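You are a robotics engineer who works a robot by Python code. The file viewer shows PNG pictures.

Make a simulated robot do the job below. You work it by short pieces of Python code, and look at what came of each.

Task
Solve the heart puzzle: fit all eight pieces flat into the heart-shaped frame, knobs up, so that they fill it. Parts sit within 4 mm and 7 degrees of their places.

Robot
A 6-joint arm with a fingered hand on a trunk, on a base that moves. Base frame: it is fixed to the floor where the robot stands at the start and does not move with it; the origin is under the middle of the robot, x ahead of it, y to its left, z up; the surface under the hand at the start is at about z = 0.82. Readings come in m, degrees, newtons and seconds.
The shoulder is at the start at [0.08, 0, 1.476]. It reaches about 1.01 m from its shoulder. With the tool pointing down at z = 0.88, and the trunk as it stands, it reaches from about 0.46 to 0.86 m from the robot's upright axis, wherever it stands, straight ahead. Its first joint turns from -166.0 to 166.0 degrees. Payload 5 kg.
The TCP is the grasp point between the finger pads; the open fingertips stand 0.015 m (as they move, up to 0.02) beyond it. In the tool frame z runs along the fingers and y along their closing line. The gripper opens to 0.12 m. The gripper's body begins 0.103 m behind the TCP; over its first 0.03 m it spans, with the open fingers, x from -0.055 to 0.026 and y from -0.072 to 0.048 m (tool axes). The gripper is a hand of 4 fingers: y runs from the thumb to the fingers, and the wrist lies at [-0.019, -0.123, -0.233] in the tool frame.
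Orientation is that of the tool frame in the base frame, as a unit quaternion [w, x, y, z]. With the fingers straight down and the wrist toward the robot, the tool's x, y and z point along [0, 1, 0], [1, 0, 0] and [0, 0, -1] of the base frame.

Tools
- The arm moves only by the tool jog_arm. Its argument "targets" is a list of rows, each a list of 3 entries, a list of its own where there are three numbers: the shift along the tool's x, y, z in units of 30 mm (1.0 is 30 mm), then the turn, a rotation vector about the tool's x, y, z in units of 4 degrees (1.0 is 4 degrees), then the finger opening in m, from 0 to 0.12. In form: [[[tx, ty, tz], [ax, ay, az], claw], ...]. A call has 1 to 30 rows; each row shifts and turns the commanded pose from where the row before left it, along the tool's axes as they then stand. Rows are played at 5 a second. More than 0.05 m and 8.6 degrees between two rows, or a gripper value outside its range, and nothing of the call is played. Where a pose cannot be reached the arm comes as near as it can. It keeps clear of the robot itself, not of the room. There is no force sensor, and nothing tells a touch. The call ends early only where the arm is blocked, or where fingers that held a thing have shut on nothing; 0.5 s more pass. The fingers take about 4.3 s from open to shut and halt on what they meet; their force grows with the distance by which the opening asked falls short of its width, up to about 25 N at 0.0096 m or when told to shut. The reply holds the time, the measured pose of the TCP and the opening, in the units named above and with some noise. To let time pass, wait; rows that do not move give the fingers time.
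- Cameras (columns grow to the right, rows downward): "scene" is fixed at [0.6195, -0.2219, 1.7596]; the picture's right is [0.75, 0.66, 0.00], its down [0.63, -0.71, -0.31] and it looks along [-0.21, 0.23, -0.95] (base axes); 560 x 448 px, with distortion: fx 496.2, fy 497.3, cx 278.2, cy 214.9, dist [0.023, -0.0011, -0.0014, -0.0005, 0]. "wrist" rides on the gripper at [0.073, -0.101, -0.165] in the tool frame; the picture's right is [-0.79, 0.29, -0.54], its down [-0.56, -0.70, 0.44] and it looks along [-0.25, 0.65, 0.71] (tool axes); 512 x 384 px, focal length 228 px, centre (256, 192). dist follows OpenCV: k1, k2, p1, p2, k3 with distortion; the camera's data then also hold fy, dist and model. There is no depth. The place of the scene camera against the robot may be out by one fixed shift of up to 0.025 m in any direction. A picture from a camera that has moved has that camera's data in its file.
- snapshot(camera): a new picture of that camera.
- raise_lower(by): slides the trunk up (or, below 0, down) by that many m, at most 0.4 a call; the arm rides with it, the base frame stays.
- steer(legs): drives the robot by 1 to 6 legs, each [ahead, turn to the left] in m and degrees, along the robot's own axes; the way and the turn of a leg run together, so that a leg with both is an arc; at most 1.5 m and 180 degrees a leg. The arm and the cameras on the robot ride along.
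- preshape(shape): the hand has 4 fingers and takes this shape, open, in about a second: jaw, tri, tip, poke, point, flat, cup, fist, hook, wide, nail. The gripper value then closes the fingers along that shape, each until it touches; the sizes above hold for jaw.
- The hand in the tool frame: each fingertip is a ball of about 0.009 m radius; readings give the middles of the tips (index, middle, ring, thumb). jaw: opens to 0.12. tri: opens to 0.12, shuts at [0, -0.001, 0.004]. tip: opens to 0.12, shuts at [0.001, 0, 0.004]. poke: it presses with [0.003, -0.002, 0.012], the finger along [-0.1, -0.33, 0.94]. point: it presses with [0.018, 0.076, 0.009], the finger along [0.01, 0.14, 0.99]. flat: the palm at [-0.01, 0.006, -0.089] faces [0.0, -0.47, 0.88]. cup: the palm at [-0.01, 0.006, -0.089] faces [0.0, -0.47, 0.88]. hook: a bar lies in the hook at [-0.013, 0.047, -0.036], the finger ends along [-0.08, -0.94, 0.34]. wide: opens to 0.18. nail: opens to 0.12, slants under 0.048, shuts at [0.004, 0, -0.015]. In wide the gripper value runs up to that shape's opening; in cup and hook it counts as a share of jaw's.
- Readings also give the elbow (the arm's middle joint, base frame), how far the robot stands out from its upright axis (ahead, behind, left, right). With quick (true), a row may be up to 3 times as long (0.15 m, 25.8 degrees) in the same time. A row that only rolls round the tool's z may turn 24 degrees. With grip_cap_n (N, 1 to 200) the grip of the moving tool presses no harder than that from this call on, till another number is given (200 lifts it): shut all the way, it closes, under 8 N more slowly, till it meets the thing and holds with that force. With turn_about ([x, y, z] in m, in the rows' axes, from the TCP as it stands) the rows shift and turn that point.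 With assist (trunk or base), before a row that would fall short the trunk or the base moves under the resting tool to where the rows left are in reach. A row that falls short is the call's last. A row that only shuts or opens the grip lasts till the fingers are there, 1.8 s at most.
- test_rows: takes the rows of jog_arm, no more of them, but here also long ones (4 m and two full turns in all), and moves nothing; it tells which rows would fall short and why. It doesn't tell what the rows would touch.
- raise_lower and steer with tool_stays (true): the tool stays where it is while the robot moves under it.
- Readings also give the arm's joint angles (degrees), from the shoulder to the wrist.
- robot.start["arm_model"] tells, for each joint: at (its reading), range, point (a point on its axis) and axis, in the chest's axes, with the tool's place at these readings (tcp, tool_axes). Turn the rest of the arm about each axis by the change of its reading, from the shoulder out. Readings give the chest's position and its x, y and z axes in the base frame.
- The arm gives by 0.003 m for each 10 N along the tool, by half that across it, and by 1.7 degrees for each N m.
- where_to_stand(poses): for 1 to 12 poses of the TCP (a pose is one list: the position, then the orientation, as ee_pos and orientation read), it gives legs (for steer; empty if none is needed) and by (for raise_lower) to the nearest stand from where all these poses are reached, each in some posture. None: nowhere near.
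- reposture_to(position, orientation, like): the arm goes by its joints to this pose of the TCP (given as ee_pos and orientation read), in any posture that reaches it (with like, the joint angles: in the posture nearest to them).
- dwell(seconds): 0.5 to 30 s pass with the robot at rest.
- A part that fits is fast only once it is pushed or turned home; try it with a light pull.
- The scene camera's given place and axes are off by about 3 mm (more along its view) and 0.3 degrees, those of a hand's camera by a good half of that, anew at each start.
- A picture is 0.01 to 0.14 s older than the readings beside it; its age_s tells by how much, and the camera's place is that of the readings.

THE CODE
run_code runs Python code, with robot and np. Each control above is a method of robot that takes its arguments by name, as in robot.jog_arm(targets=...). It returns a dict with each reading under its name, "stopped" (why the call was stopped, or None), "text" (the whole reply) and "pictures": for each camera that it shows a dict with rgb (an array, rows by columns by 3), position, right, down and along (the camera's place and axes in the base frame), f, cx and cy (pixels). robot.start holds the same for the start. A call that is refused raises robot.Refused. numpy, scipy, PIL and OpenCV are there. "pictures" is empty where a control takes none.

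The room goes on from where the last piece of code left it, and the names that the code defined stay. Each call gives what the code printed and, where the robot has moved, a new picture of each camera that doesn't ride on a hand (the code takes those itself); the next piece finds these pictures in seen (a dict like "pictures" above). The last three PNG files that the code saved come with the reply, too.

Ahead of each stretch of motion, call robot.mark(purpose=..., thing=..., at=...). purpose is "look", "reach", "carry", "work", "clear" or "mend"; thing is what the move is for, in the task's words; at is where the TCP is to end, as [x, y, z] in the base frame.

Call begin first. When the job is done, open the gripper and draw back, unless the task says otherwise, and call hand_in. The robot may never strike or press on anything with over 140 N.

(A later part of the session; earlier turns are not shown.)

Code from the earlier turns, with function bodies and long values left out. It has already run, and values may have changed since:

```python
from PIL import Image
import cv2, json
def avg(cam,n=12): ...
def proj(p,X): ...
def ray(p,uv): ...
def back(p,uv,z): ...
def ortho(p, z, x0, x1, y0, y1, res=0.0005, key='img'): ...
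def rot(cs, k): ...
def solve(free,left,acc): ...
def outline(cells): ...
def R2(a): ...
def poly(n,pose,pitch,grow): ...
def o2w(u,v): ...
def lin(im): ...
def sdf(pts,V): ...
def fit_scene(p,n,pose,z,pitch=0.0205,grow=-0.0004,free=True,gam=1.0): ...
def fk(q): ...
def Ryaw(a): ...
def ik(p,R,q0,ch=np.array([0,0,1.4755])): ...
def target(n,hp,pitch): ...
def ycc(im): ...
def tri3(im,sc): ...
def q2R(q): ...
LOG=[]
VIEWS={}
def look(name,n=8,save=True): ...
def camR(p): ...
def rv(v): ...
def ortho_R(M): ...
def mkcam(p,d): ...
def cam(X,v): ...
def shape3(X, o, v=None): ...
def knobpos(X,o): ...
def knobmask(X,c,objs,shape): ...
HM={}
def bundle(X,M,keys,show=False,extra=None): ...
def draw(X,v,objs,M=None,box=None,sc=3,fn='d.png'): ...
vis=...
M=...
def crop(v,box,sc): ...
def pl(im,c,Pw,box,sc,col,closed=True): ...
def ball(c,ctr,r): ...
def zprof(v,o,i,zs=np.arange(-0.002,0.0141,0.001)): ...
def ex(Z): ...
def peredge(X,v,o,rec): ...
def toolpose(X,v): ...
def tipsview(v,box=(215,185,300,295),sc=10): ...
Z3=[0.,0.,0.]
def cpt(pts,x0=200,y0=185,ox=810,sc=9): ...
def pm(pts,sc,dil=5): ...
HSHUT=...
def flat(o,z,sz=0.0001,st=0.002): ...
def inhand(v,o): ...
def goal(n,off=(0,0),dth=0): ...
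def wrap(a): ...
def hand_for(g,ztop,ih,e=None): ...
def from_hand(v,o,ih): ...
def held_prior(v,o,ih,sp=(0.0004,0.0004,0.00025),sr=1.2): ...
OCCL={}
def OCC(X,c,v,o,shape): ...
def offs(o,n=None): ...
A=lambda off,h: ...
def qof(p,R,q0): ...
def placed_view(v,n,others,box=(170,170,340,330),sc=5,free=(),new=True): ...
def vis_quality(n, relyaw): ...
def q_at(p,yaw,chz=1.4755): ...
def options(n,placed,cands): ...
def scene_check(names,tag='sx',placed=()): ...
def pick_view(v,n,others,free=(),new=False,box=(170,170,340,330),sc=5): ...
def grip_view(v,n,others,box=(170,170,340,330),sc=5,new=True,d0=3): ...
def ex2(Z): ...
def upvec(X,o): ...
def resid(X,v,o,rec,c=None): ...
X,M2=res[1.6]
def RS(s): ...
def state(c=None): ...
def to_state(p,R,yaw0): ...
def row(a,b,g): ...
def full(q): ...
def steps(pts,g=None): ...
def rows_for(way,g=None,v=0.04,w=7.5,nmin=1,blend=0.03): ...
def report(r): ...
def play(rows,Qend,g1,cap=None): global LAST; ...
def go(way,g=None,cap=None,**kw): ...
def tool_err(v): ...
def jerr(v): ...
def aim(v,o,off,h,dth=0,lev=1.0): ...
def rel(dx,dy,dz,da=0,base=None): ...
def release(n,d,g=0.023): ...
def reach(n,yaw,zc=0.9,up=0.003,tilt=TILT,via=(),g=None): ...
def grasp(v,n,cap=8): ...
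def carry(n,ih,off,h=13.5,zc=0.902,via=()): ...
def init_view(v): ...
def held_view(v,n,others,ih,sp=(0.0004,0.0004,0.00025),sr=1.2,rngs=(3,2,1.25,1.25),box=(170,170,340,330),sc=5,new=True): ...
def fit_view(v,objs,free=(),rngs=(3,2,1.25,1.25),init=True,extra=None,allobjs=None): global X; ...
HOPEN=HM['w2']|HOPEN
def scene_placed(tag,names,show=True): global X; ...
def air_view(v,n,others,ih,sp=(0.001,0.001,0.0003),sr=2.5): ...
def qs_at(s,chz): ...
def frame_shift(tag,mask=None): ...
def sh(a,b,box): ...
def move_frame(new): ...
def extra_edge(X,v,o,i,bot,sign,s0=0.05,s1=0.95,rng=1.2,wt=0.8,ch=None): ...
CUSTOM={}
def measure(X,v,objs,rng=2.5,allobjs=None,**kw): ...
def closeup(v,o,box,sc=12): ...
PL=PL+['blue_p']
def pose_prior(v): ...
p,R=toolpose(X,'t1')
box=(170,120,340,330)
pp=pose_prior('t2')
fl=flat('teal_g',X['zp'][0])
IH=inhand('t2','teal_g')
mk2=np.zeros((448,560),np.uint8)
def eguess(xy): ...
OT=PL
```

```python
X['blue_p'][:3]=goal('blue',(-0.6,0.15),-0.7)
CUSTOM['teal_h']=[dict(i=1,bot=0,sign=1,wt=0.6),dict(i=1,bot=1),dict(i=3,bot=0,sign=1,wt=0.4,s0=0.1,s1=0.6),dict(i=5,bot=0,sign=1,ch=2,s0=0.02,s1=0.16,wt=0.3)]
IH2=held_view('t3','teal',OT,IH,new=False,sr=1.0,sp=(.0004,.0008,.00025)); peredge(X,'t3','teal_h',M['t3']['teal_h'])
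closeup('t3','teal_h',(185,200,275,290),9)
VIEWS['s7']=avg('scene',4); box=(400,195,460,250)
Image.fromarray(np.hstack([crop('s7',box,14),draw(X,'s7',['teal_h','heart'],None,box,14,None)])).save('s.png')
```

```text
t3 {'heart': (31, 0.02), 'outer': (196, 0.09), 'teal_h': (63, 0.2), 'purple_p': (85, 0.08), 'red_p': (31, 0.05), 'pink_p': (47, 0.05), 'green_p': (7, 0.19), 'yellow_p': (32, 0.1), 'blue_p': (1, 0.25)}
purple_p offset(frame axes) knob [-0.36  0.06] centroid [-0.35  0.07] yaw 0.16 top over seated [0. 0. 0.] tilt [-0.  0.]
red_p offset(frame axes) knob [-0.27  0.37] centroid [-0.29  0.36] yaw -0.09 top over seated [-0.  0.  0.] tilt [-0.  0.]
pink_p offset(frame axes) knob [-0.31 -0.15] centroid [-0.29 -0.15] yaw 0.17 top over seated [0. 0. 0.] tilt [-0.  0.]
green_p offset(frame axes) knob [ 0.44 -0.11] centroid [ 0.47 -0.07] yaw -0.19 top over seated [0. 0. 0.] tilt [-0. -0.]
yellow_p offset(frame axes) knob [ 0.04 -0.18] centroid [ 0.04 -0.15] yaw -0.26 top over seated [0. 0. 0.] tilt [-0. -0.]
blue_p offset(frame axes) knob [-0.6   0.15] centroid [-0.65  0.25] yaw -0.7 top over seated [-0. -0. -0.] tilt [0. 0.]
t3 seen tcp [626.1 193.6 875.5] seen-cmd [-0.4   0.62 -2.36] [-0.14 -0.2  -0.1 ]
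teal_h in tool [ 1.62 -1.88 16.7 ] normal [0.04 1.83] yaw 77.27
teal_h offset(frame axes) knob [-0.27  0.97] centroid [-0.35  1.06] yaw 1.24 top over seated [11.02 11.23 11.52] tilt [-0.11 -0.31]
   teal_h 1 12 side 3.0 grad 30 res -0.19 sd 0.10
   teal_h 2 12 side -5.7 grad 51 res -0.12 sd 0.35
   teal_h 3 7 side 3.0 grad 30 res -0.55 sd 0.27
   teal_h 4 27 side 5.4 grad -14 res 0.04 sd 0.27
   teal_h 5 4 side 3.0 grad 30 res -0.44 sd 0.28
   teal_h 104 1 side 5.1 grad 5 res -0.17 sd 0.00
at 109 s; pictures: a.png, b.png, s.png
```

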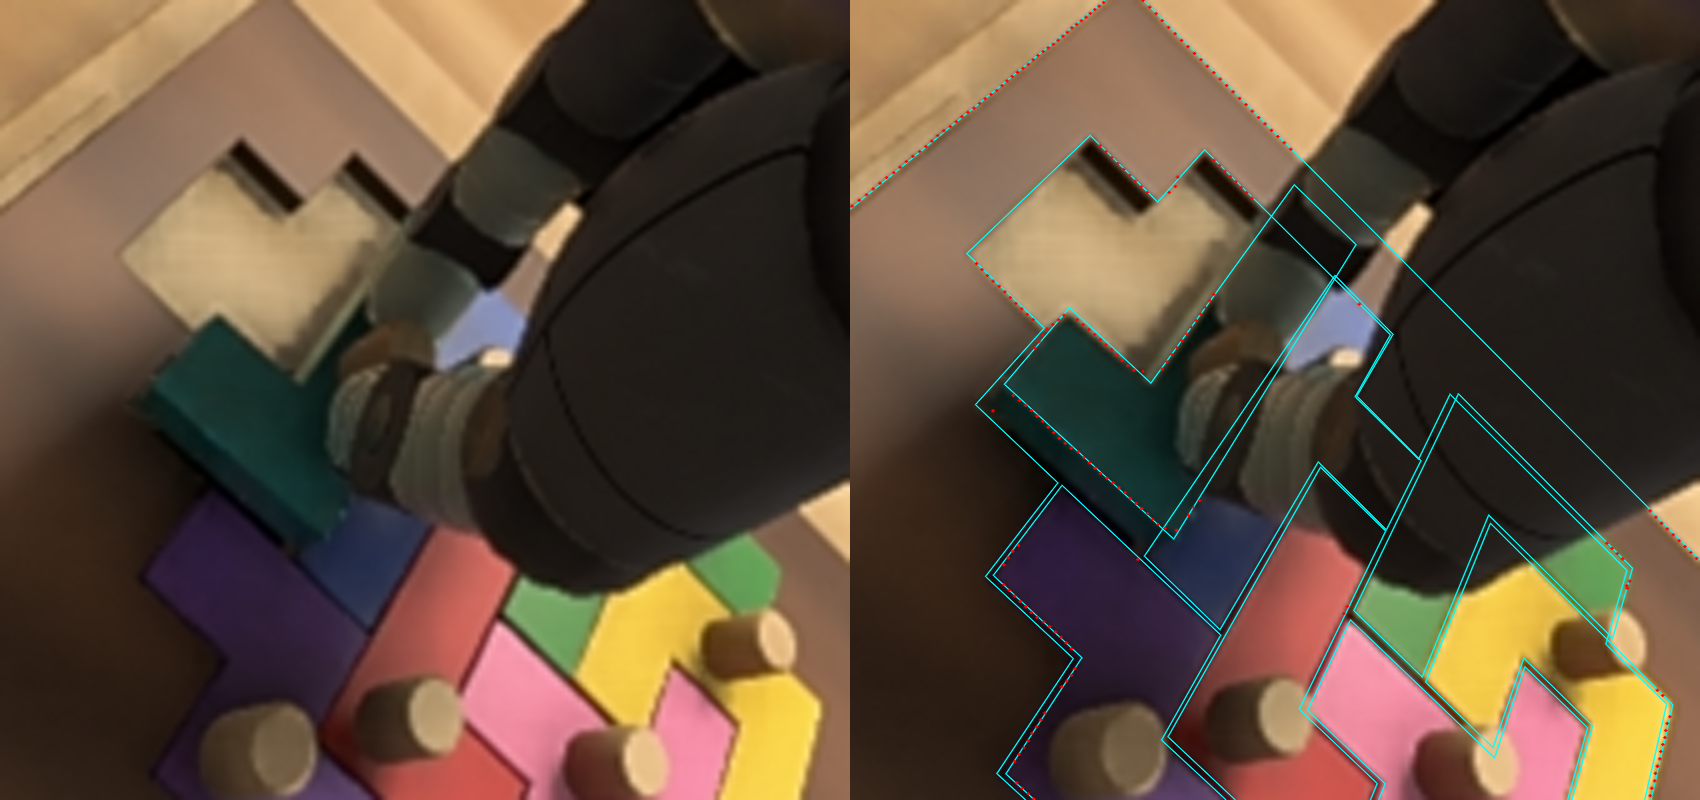

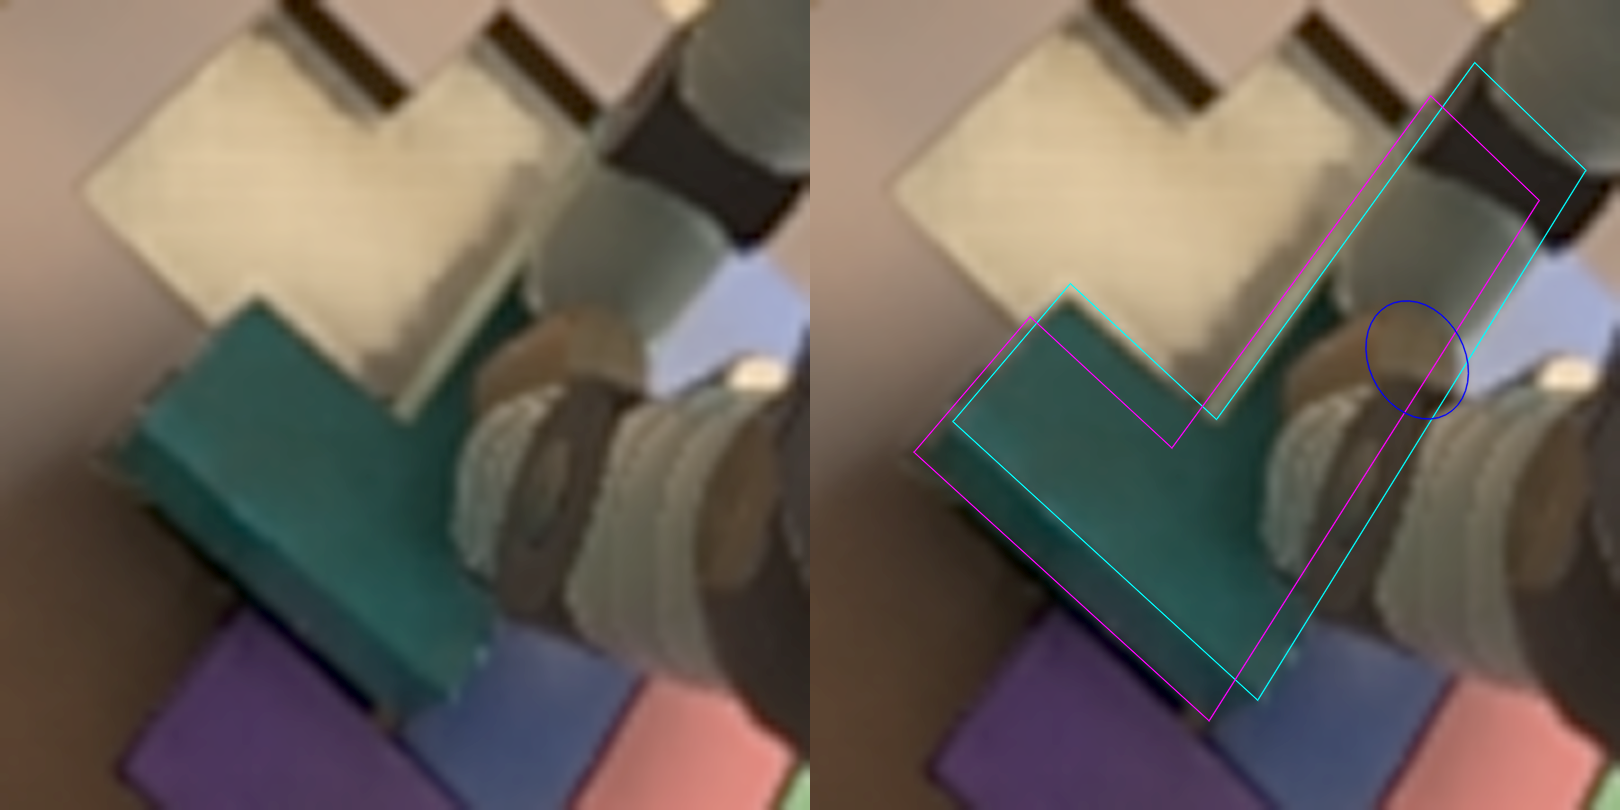

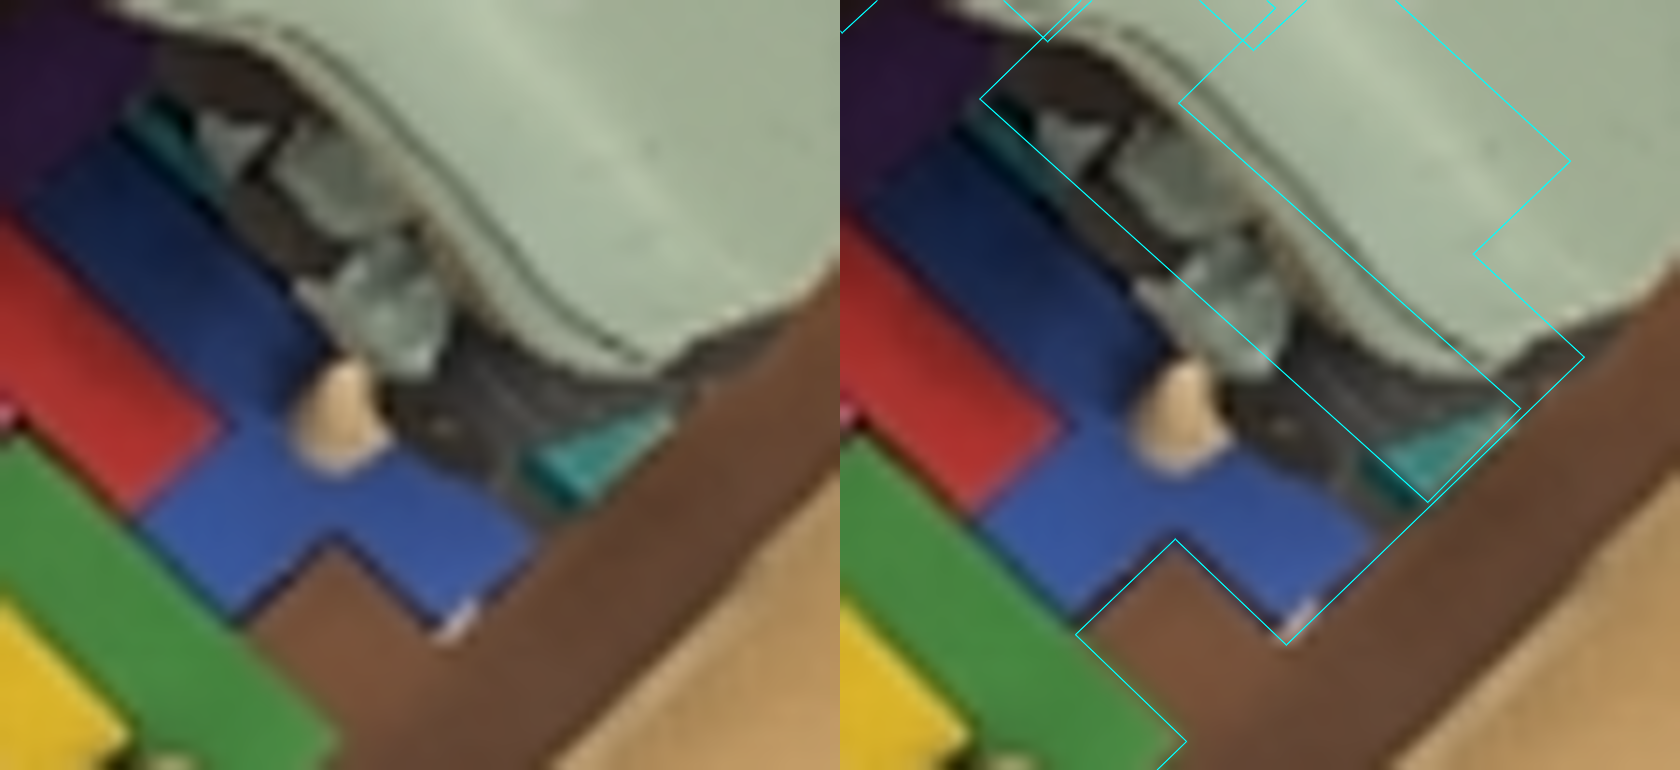

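```python
import inspect
rows,q=steps([rel(0.0,0,-0.7,-1.1),rel(0.0,0,-2.4,-1.1)])
play(rows,q,0.0)
IH3=held_view('t4','teal',OT,IH2,sp=(.0003,.0003,.0003),sr=0.8)
```

```text
t 109.4 stop None cmd [ 0.6265  0.193   0.8754  6.9954 -1.9448  0.0583] err mm [-0.8  0.4 -2.8] deg [-0.16 -0.18 -0.1 ] gap 0.0076 chest [-0.0004, 0.0003, 1.4779]
  tips [0.0031, 0.0107, 0.0048] [0.001, -0.014, 0.0033] q [-20.7, 9.4, 0.0, 90.2, -9.8, -61.8, 15.5]
t4 {'heart': (36, 0.04), 'outer': (196, 0.09), 'teal_h': (82, 0.2), 'purple_p': (95, 0.09), 'red_p': (30, 0.07), 'pink_p': (47, 0.05), 'green_p': (7, 0.21), 'yellow_p': (33, 0.08)}
purple_p offset(frame axes) knob [-0.33  0.04] centroid [-0.32  0.05] yaw 0.15 top over seated [0. 0. 0.] tilt [-0. -0.]
red_p offset(frame axes) knob [-0.25  0.34] centroid [-0.25  0.33] yaw -0.06 top over seated [0. 0. 0.] tilt [-0.  0.]
pink_p offset(frame axes) knob [-0.29 -0.15] centroid [-0.28 -0.15] yaw 0.17 top over seated [0. 0. 0.] tilt [-0. -0.]
green_p offset(frame axes) knob [ 0.46 -0.12] centroid [ 0.49 -0.09] yaw -0.17 top over seated [0. 0. 0.] tilt [-0. -0.]
yellow_p offset(frame axes) knob [ 0.05 -0.21] centroid [ 0.05 -0.17] yaw -0.27 top over seated [0. 0. 0.] tilt [-0. -0.]
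blue_p offset(frame axes) knob [-0.6   0.15] centroid [-0.65  0.25] yaw -0.7 top over seated [0. 0. 0.] tilt [ 0. -0.]
t4 seen tcp [625.7 193.3 873.9] seen-cmd [-0.81  0.38 -1.52] [-0.1  -0.25 -0.02]
teal_h in tool [ 1.72 -1.79 16.67] normal [0.02 1.67] yaw 77.59
teal_h offset(frame axes) knob [-0.52  0.87] centroid [-0.55  0.91] yaw 0.54 top over seated [ 9.43  9.7  10.15] tilt [-0.03 -0.52]
at 109 s; pictures: scene, a.png
```

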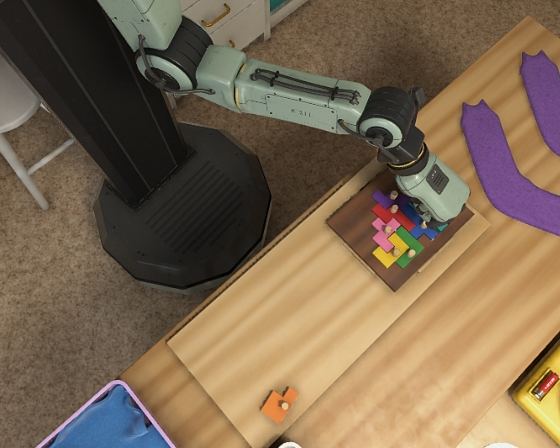

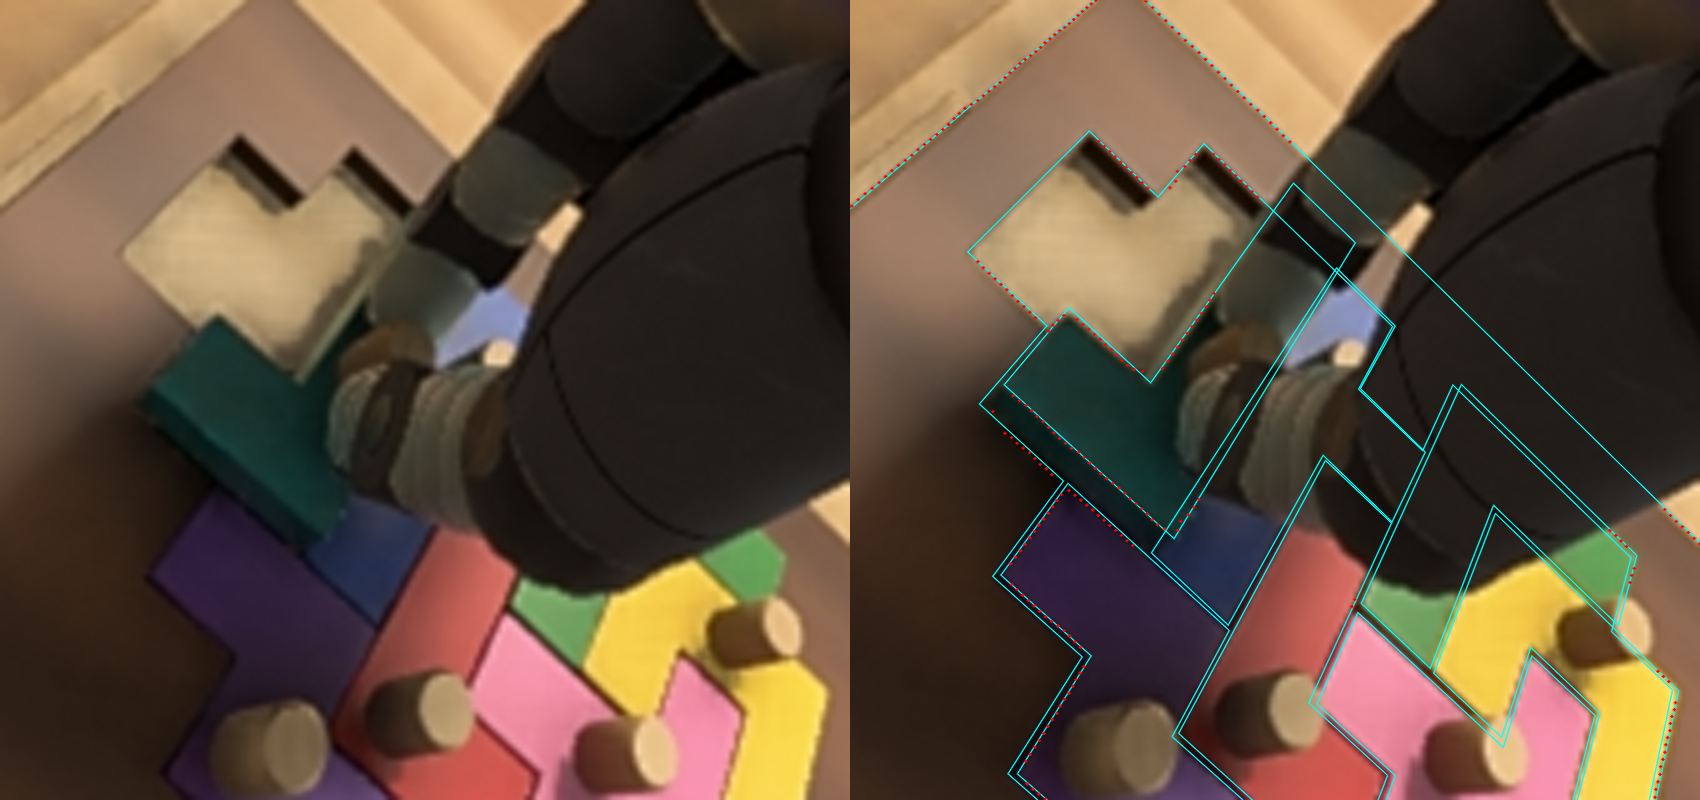

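```python
for v in ['t3','t4']:
    tool_err(v); jerr(v)
print(CUSTOM)
peredge(X,'t4','teal_h',M['t4']['teal_h'])
for c,r in LOG[-14:]:
    print(np.round(c['p'],4), np.round((np.array(r['ee_pos'])-c['p'])*1000,2), r.get('opening'))
Image.fromarray(np.hstack([crop('t3',(190,210,270,300),10),crop('t4',(190,210,270,300),10)])).save('a.png')
```

```text
t3 seen tcp [626.1 193.6 875.5] seen-cmd [-0.4   0.62 -2.36] [-0.14 -0.2  -0.1 ]
t3 qcmd [-20.29   9.64  90.77  -8.57 -62.37  13.57] seen-cmd [-0.22 -0.12 -0.29 -0.45  0.51  0.41] read-cmd [-0.11 -0.04 -0.37 -0.33  0.47  0.43]
t4 seen tcp [625.7 193.3 873.9] seen-cmd [-0.81  0.38 -1.52] [-0.1  -0.25 -0.02]
t4 qcmd [-20.61   9.65  90.36  -9.58 -62.2   15.21] seen-cmd [-0.18 -0.22 -0.05 -0.34  0.43  0.28] read-cmd [-0.09 -0.25 -0.16 -0.22  0.4   0.29]
{'teal_h': [{'i': 1, 'bot': 0, 'sign': 1, 'wt': 0.6}, {'i': 1, 'bot': 1}, {'i': 3, 'bot': 0, 'sign': 1, 'wt': 0.4, 's0': 0.1, 's1': 0.6}, {'i': 5, 'bot': 0, 'sign': 1, 'ch': 2, 's0': 0.02, 's1': 0.16, 'wt': 0.3}]}
   teal_h 1 12 side 3.0 grad 30 res -0.05 sd 0.08
   teal_h 2 12 side -5.7 grad 49 res -0.16 sd 0.32
   teal_h 3 4 side 3.0 grad 30 res -0.33 sd 0.16
   teal_h 4 27 side 5.4 grad -16 res 0.00 sd 0.19
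   teal_h 5 5 side 3.0 grad 30 res -0.30 sd 0.30
   teal_h 104 22 side 5.0 grad 10 res -1.48 sd 0.30
[0.6327 0.0906 0.8716] [-0.55  1.05 -3.45] None
[0.6326 0.0901 0.8664] [-1.9   0.13 -3.05] None
[0.6326 0.0902 0.8659] [-1.36  0.33 -2.35] None
[ 0.478  -0.2151  0.8627] [-1.18  0.22 -3.64] None
[ 0.4784 -0.2152  0.8607] [-0.31  0.88 -2.24] None
[0.64   0.1733 0.8783] [-0.38  0.42 -2.68] None
[0.6403 0.1729 0.8749] [ 0.1   0.45 -2.48] None
[0.6399 0.1724 0.8707] [ 0.36  1.72 -2.78] None
[0.6398 0.1707 0.867 ] [-0.87  0.56 -2.08] None
[0.6398 0.1705 0.8662] [-0.24  1.22 -2.18] None
[ 0.6603 -0.1209  0.863 ] [-1.76 -0.05 -3.14] None
[ 0.6602 -0.1213  0.8602] [-2.55 -0.72 -1.93] None
[0.6265 0.193  0.8778] [ 0.9   0.93 -3.75] None
[0.6265 0.193  0.8754] [-0.8   0.43 -2.85] None
at 109 s; pictures: a.png
```

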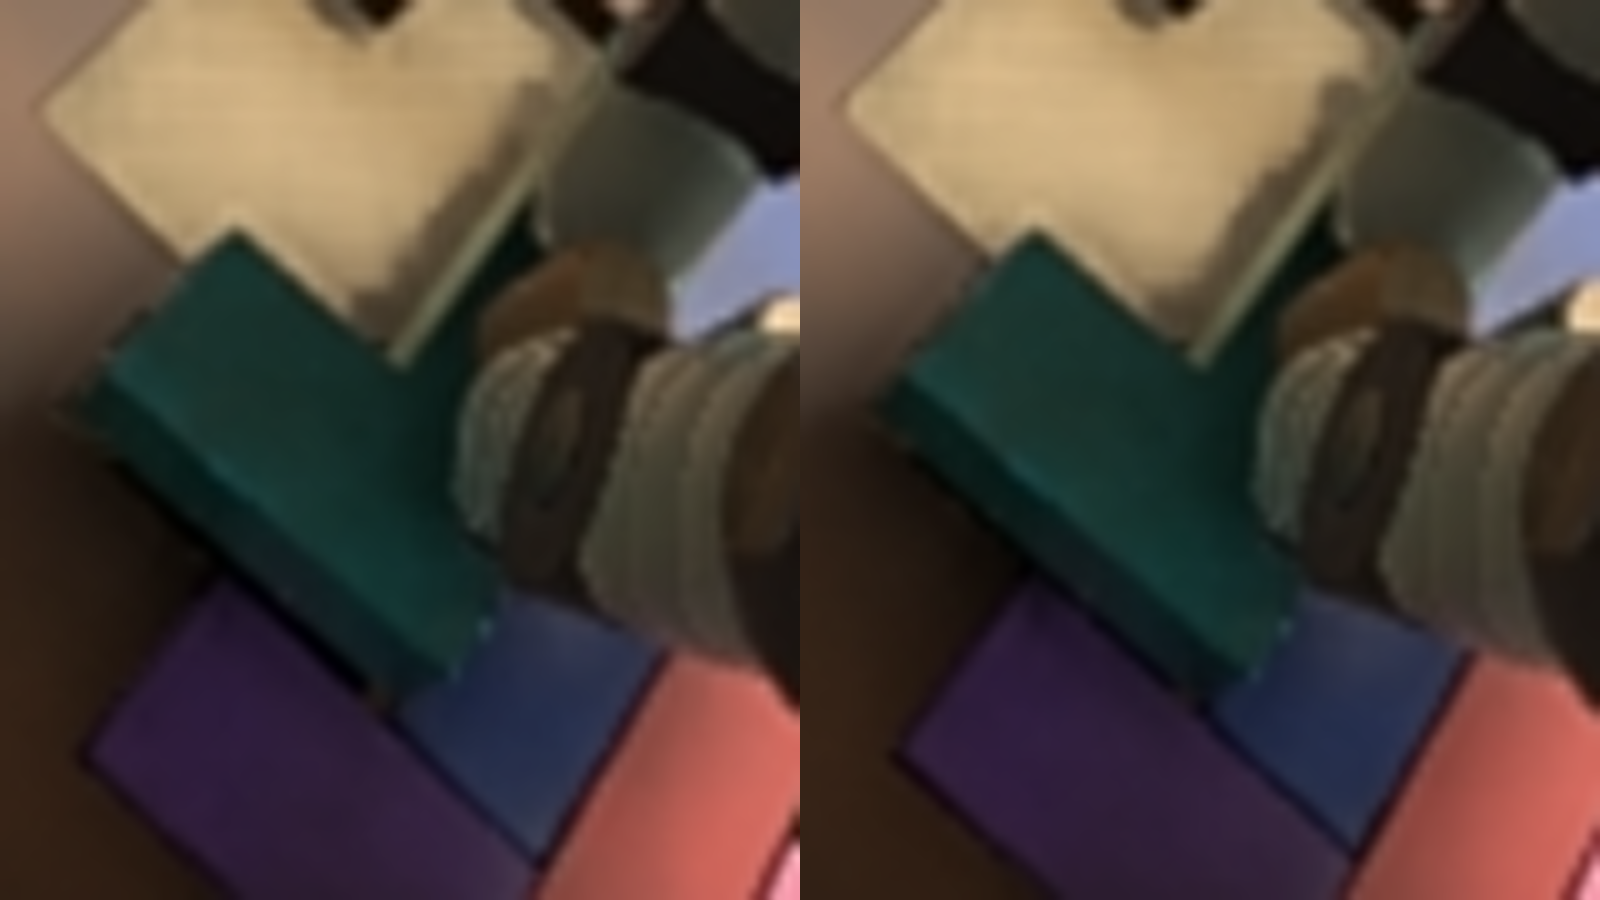

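```python
from_hand('t4','teal_h',IH2); offs('teal_h')
rows,q=steps([rel(0.35,0,-1.0),rel(0.35,-0.7,-1.1)])
play(rows,q,0.0)
IH3=held_view('t5','teal',OT,IH2,sp=(.0002,.0002,.0002),sr=0.4)
from_hand('t5','teal_h',IH2); offs('teal_h'); jerr('t5')
Image.fromarray(np.hstack([crop('t4',(190,190,290,300),8),crop('t5',(190,190,290,300),8)])).save('b.png')
```

```text
teal_h offset(frame axes) knob [-0.61  0.74] centroid [-0.63  0.75] yaw 0.22 top over seated [9.46 9.67 9.99] tilt [-0.07 -0.36]
t 110.0 stop None cmd [ 0.6268  0.1922  0.8743  6.9954 -1.9448  0.0583] err mm [-0.6 -1.1 -2.4] deg [-0.16 -0.18 -0.1 ] gap 0.0076 chest [-0.0004, 0.0003, 1.4779]
  tips [0.0031, 0.0107, 0.0048] [0.001, -0.014, 0.0033] q [-20.6, 9.5, 0.0, 89.9, -9.8, -61.5, 15.4]
t5 {'heart': (36, 0.06), 'outer': (195, 0.12), 'teal_h': (61, 0.11), 'purple_p': (92, 0.1), 'red_p': (31, 0.06), 'pink_p': (48, 0.03), 'green_p': (7, 0.2), 'yellow_p': (32, 0.06)}
purple_p offset(frame axes) knob [-0.3   0.02] centroid [-0.29  0.03] yaw 0.14 top over seated [0. 0. 0.] tilt [-0.  0.]
red_p offset(frame axes) knob [-0.24  0.35] centroid [-0.24  0.35] yaw 0.0 top over seated [-0. -0.  0.] tilt [-0.  0.]
pink_p offset(frame axes) knob [-0.27 -0.15] centroid [-0.26 -0.15] yaw 0.18 top over seated [0. 0. 0.] tilt [-0. -0.]
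green_p offset(frame axes) knob [ 0.48 -0.14] centroid [ 0.5  -0.11] yaw -0.15 top over seated [0. 0. 0.] tilt [-0. -0.]
yellow_p offset(frame axes) knob [ 0.07 -0.22] centroid [ 0.07 -0.19] yaw -0.26 top over seated [0. 0. 0.] tilt [-0. -0.]
blue_p offset(frame axes) knob [-0.6   0.15] centroid [-0.65  0.25] yaw -0.7 top over seated [0. 0. 0.] tilt [ 0. -0.]
t5 seen tcp [626.4 192.8 872.5] seen-cmd [-0.34  0.58 -1.86] [-0.1  -0.26 -0.03]
teal_h in tool [ 1.71 -1.82 16.69] normal [0.02 1.77] yaw 77.36
teal_h offset(frame axes) knob [0.24 0.4 ] centroid [0.22 0.42] yaw 0.31 top over seated [8.01 8.24 8.61] tilt [-0.05 -0.43]
teal_h offset(frame axes) knob [0.19 0.28] centroid [0.18 0.3 ] yaw 0.21 top over seated [8.02 8.23 8.56] tilt [-0.07 -0.37]
t5 qcmd [-20.51   9.64  90.19  -9.53 -62.    15.13] seen-cmd [-0.19 -0.15 -0.2  -0.36  0.52  0.3 ] read-cmd [-0.09 -0.14 -0.29 -0.27  0.5   0.27]
at 110 s; pictures: scene, a.png, b.png
```

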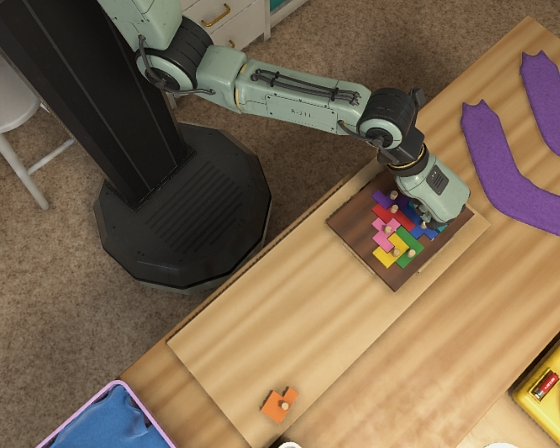

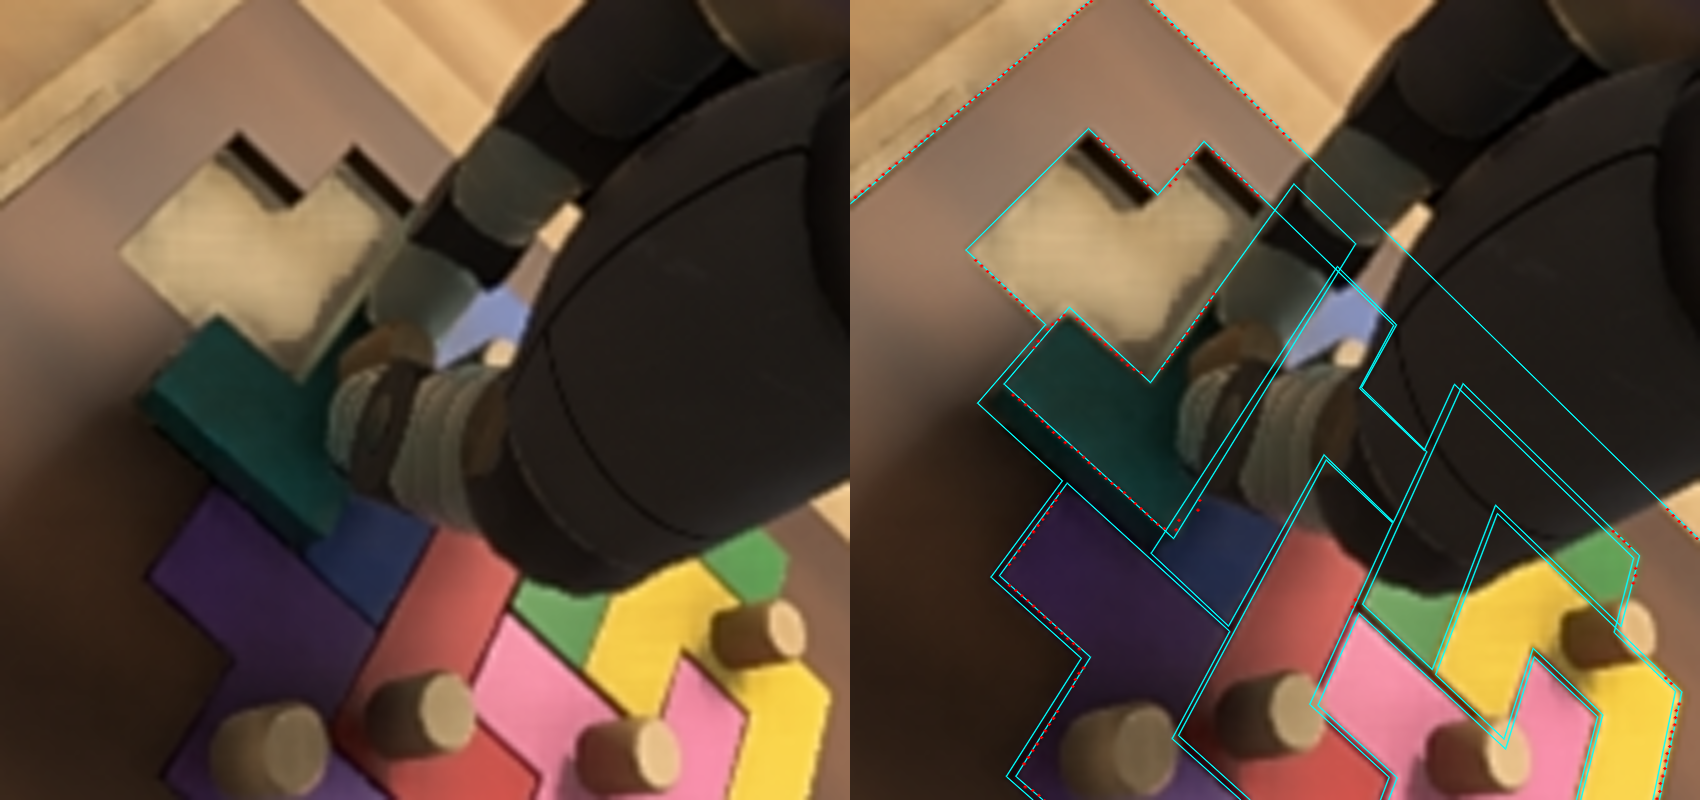

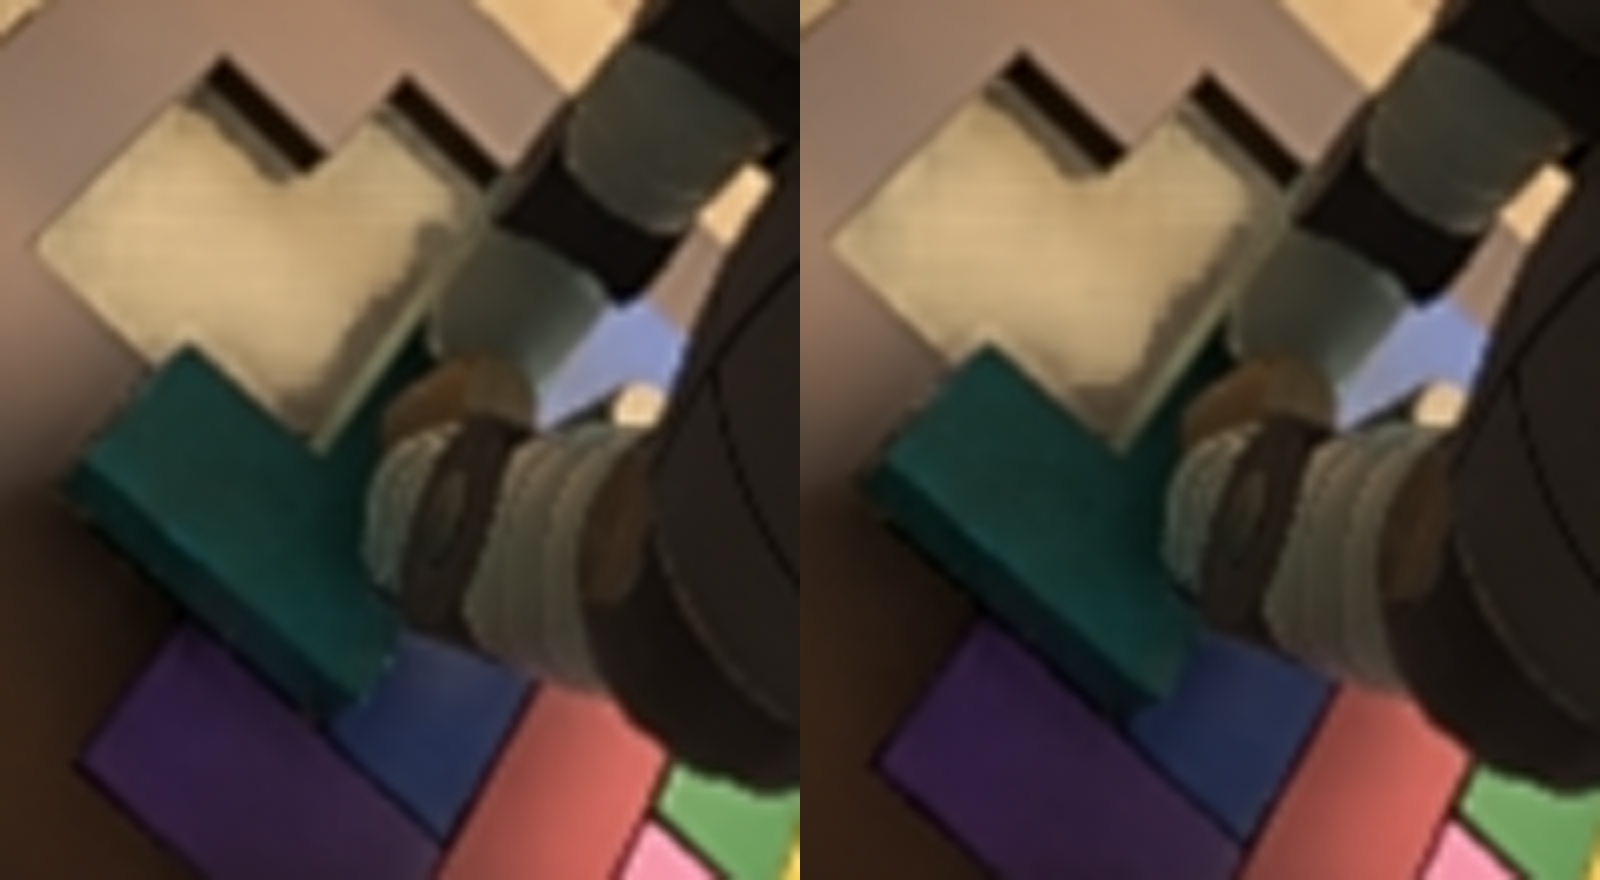

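```python
rows,q=steps([rel(-0.15,-0.45,-0.2),rel(-0.15,-0.45,-2.9)])
play(rows,q,0.0)
IH4=held_view('t6','teal',OT,IH3,sp=(.0003,.0003,.0002),sr=0.6)
jerr('t6')
```

```text
t 110.8 stop None cmd [ 0.6266  0.1918  0.8714  6.9954 -1.9448  0.0583] err mm [ 0.5  1.7 -2.3] deg [-0.16 -0.18 -0.1 ] gap 0.0076 chest [-0.0004, 0.0003, 1.4779]
  tips [0.0031, 0.0107, 0.0048] [0.001, -0.014, 0.0033] q [-20.6, 9.4, 0.0, 89.5, -9.8, -61.1, 15.5]
t6 {'heart': (36, 0.02), 'outer': (196, 0.1), 'teal_h': (58, 0.09), 'purple_p': (97, 0.08), 'red_p': (30, 0.07), 'pink_p': (49, 0.04), 'green_p': (7, 0.17), 'yellow_p': (32, 0.08)}
purple_p offset(frame axes) knob [-0.29  0.  ] centroid [-0.28  0.01] yaw 0.13 top over seated [0. 0. 0.] tilt [-0. -0.]
red_p offset(frame axes) knob [-0.23  0.34] centroid [-0.22  0.35] yaw 0.06 top over seated [-0.  0.  0.] tilt [-0.  0.]
pink_p offset(frame axes) knob [-0.23 -0.15] centroid [-0.22 -0.15] yaw 0.18 top over seated [0. 0. 0.] tilt [-0. -0.]
green_p offset(frame axes) knob [ 0.5  -0.15] centroid [ 0.52 -0.13] yaw -0.13 top over seated [0. 0. 0.] tilt [-0. -0.]
yellow_p offset(frame axes) knob [ 0.06 -0.23] centroid [ 0.06 -0.19] yaw -0.29 top over seated [0. 0. 0.] tilt [-0. -0.]
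blue_p offset(frame axes) knob [-0.6   0.15] centroid [-0.65  0.25] yaw -0.7 top over seated [0. 0. 0.] tilt [-0. -0.]
t6 seen tcp [626.1 192.5 869.8] seen-cmd [-0.43  0.66 -1.67] [-0.09 -0.22 -0.02]
teal_h in tool [ 1.79 -1.68 16.67] normal [-0.03  1.64] yaw 77.42
teal_h offset(frame axes) knob [0.1  0.14] centroid [0.07 0.17] yaw 0.37 top over seated [5.28 5.56 6.01] tilt [ 0.03 -0.51]
t6 qcmd [-20.47   9.57  89.79  -9.54 -61.53  15.17] seen-cmd [-0.19 -0.14 -0.17 -0.33  0.44  0.29] read-cmd [-0.13 -0.17 -0.29 -0.26  0.43  0.33]
at 111 s; pictures: scene, a.png
```

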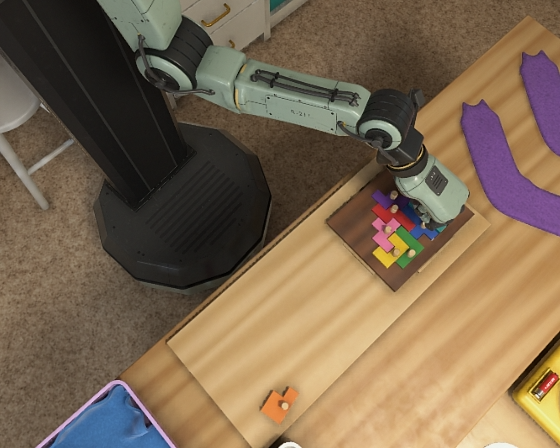

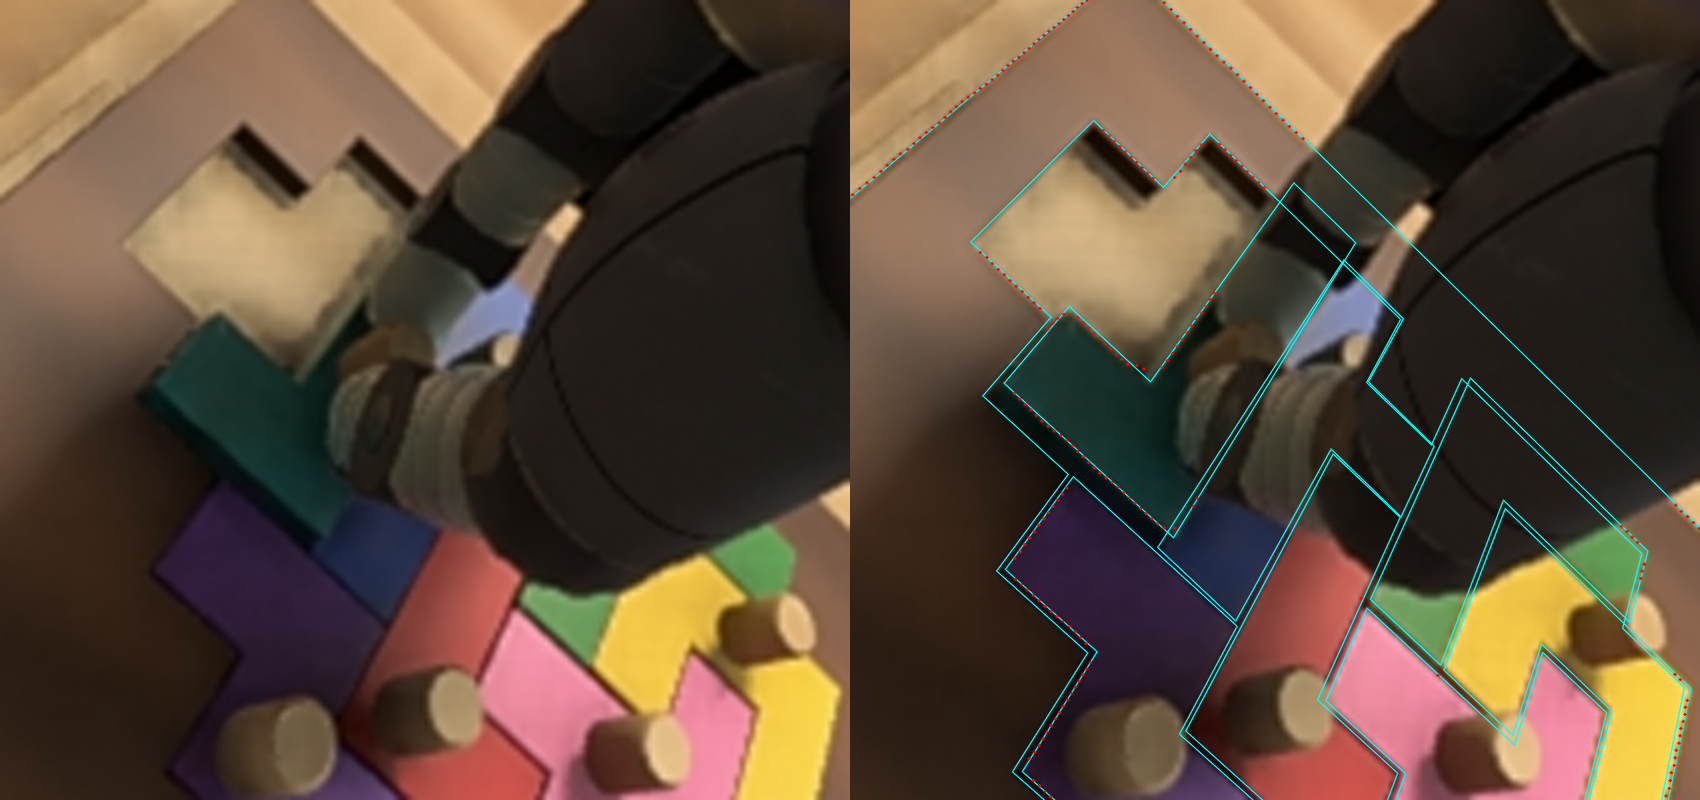

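```python
rows,q=steps([rel(-0.15,-0.3,-2.6,-0.2),rel(-0.3,-0.7,-5.1,-0.4)])
play(rows,q,0.0)
IH5=held_view('t7','teal',OT,IH4,sp=(.0003,.0003,.0002),sr=0.6)
jerr('t7')
```

```text
t 111.7 stop None cmd [ 0.6262  0.1911  0.8663  6.5954 -1.9448  0.0583] err mm [-1.2 -0.4 -3.4] deg [ 0.01 -0.17 -0.27] gap 0.0076 chest [-0.0004, 0.0004, 1.4779]
  tips [0.0031, 0.0107, 0.0048] [0.001, -0.014, 0.0033] q [-20.7, 9.3, 0.0, 88.7, -10.3, -60.2, 16.3]
t7 {'heart': (37, 0.03), 'outer': (196, 0.1), 'teal_h': (36, 0.07), 'purple_p': (100, 0.07), 'red_p': (30, 0.06), 'pink_p': (49, 0.04), 'green_p': (6, 0.19), 'yellow_p': (33, 0.07)}
purple_p offset(frame axes) knob [-0.28  0.01] centroid [-0.27  0.02] yaw 0.11 top over seated [-0.  0.  0.] tilt [-0. -0.]
red_p offset(frame axes) knob [-0.23  0.31] centroid [-0.22  0.32] yaw 0.07 top over seated [0. 0. 0.] tilt [-0.  0.]
pink_p offset(frame axes) knob [-0.23 -0.16] centroid [-0.21 -0.16] yaw 0.17 top over seated [0. 0. 0.] tilt [-0. -0.]
green_p offset(frame axes) knob [ 0.51 -0.17] centroid [ 0.53 -0.15] yaw -0.12 top over seated [0. 0. 0.] tilt [-0. -0.]
yellow_p offset(frame axes) knob [ 0.09 -0.25] centroid [ 0.09 -0.21] yaw -0.27 top over seated [0. 0. 0.] tilt [-0.  0.]
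blue_p offset(frame axes) knob [-0.6   0.15] centroid [-0.65  0.25] yaw -0.7 top over seated [0. 0. 0.] tilt [-0. -0.]
t7 seen tcp [625.7 191.8 864. ] seen-cmd [-0.5   0.67 -2.3 ] [-0.11 -0.25 -0.14]
teal_h in tool [ 1.83 -1.66 16.67] normal [-0.06  1.63] yaw 77.35
teal_h offset(frame axes) knob [-0.22 -0.5 ] centroid [-0.2  -0.51] yaw -0.21 top over seated [-0.47 -0.17  0.31] tilt [ 0.04 -0.56]
t7 qcmd [-20.52   9.46  89.07  -9.93 -60.8   15.84] seen-cmd [-0.24 -0.15 -0.27 -0.51  0.55  0.52] read-cmd [-0.18 -0.16 -0.37 -0.37  0.6   0.46]
at 112 s; pictures: scene, a.png
```

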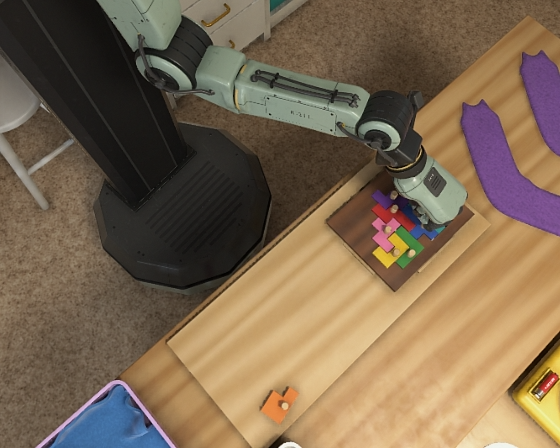

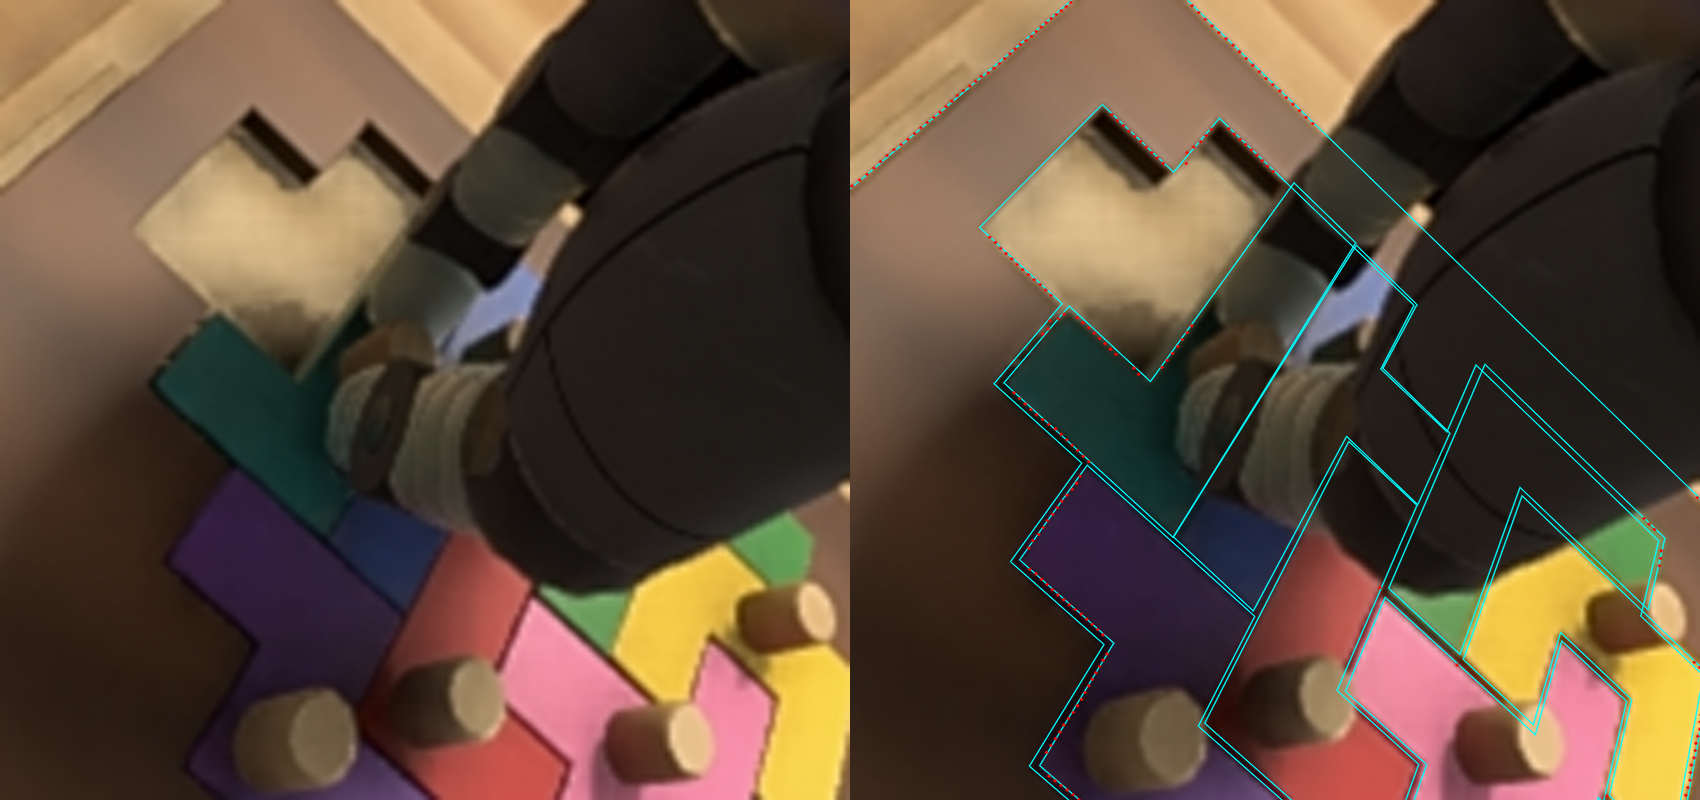

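```python
q=state()
robot.mark(purpose='clear',thing='teal piece',at=[float(q[0]),float(q[1]),0.9])
play([[Z3,Z3,0.023]],q,0.023)
CUSTOM['teal_p']=[c for c in CUSTOM.pop('teal_h') if not c.get('bot')]
placed_view('t8','teal',OT)
PL=OT+['teal_p']
scene_check(['orange'])
print(list(VIEWS.keys()))
Image.fromarray(np.hstack([crop('f1',(0,0,512,384),2),crop('t1',(0,0,512,384),2)])).save('b.png')
Image.fromarray(crop('sx',(230,360,400,448),8)).save('c.png')
```

```text
t 113.3 stop None cmd [ 0.6262  0.1911  0.8663  6.5954 -1.9448  0.0583] err mm [-1.1 -0.5 -3.1] deg [ 0.01 -0.17 -0.27] gap 0.0237 chest [-0.0005, 0.0003, 1.4779]
  tips [0.0015, 0.0212, 0.0044] [-0.0002, -0.0227, 0.0029] q [-20.7, 9.3, 0.0, 88.8, -10.3, -60.3, 16.3]
t8 {'heart': (37, 0.04), 'outer': (190, 0.1), 'teal_p': (40, 0.09), 'purple_p': (100, 0.08), 'red_p': (29, 0.08), 'pink_p': (49, 0.04), 'green_p': (3, 0.28), 'yellow_p': (34, 0.08)}
t8 seen tcp [625.7 191.8 864.3] seen-cmd [-0.49  0.62 -2.03] [-0.11 -0.25 -0.11]
teal_p offset(frame axes) knob [-0.42 -0.57] centroid [-0.39 -0.59] yaw -0.38 top over seated [-0. -0. -0.] tilt [-0. -0.]
cells still in place (of 4): {'orange': 4}
['w0', 'w1', 's0', 'w2', 's1', 'w3', 'w4', 'w5', 'w6', 'w7', 'w8', 'w9', 'sx', 'r1', 'r2', 'r3', 'r4', 'r5', 'r6', 'r7', 'f1', 's2', 'f2', 'f3', 'f4', 'f5', 'f6', 'f7', 'g1', 'g2', 's3', 'g3', 'g4', 'g5', 'g6', 'g7', 'g8', 'g9', 'y1', 'y2', 's4', 'y3', 'y4', 'y5', 'y6', 'y7', 'b1', 'b2', 's5', 'b3', 'b4', 'b5', 'b6', 'b7', 't1', 't2', 's6', 't3', 's7', 't4', 't5', 't6', 't7', 't8']
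at 113 s; pictures: scene, a.png, c.png
```

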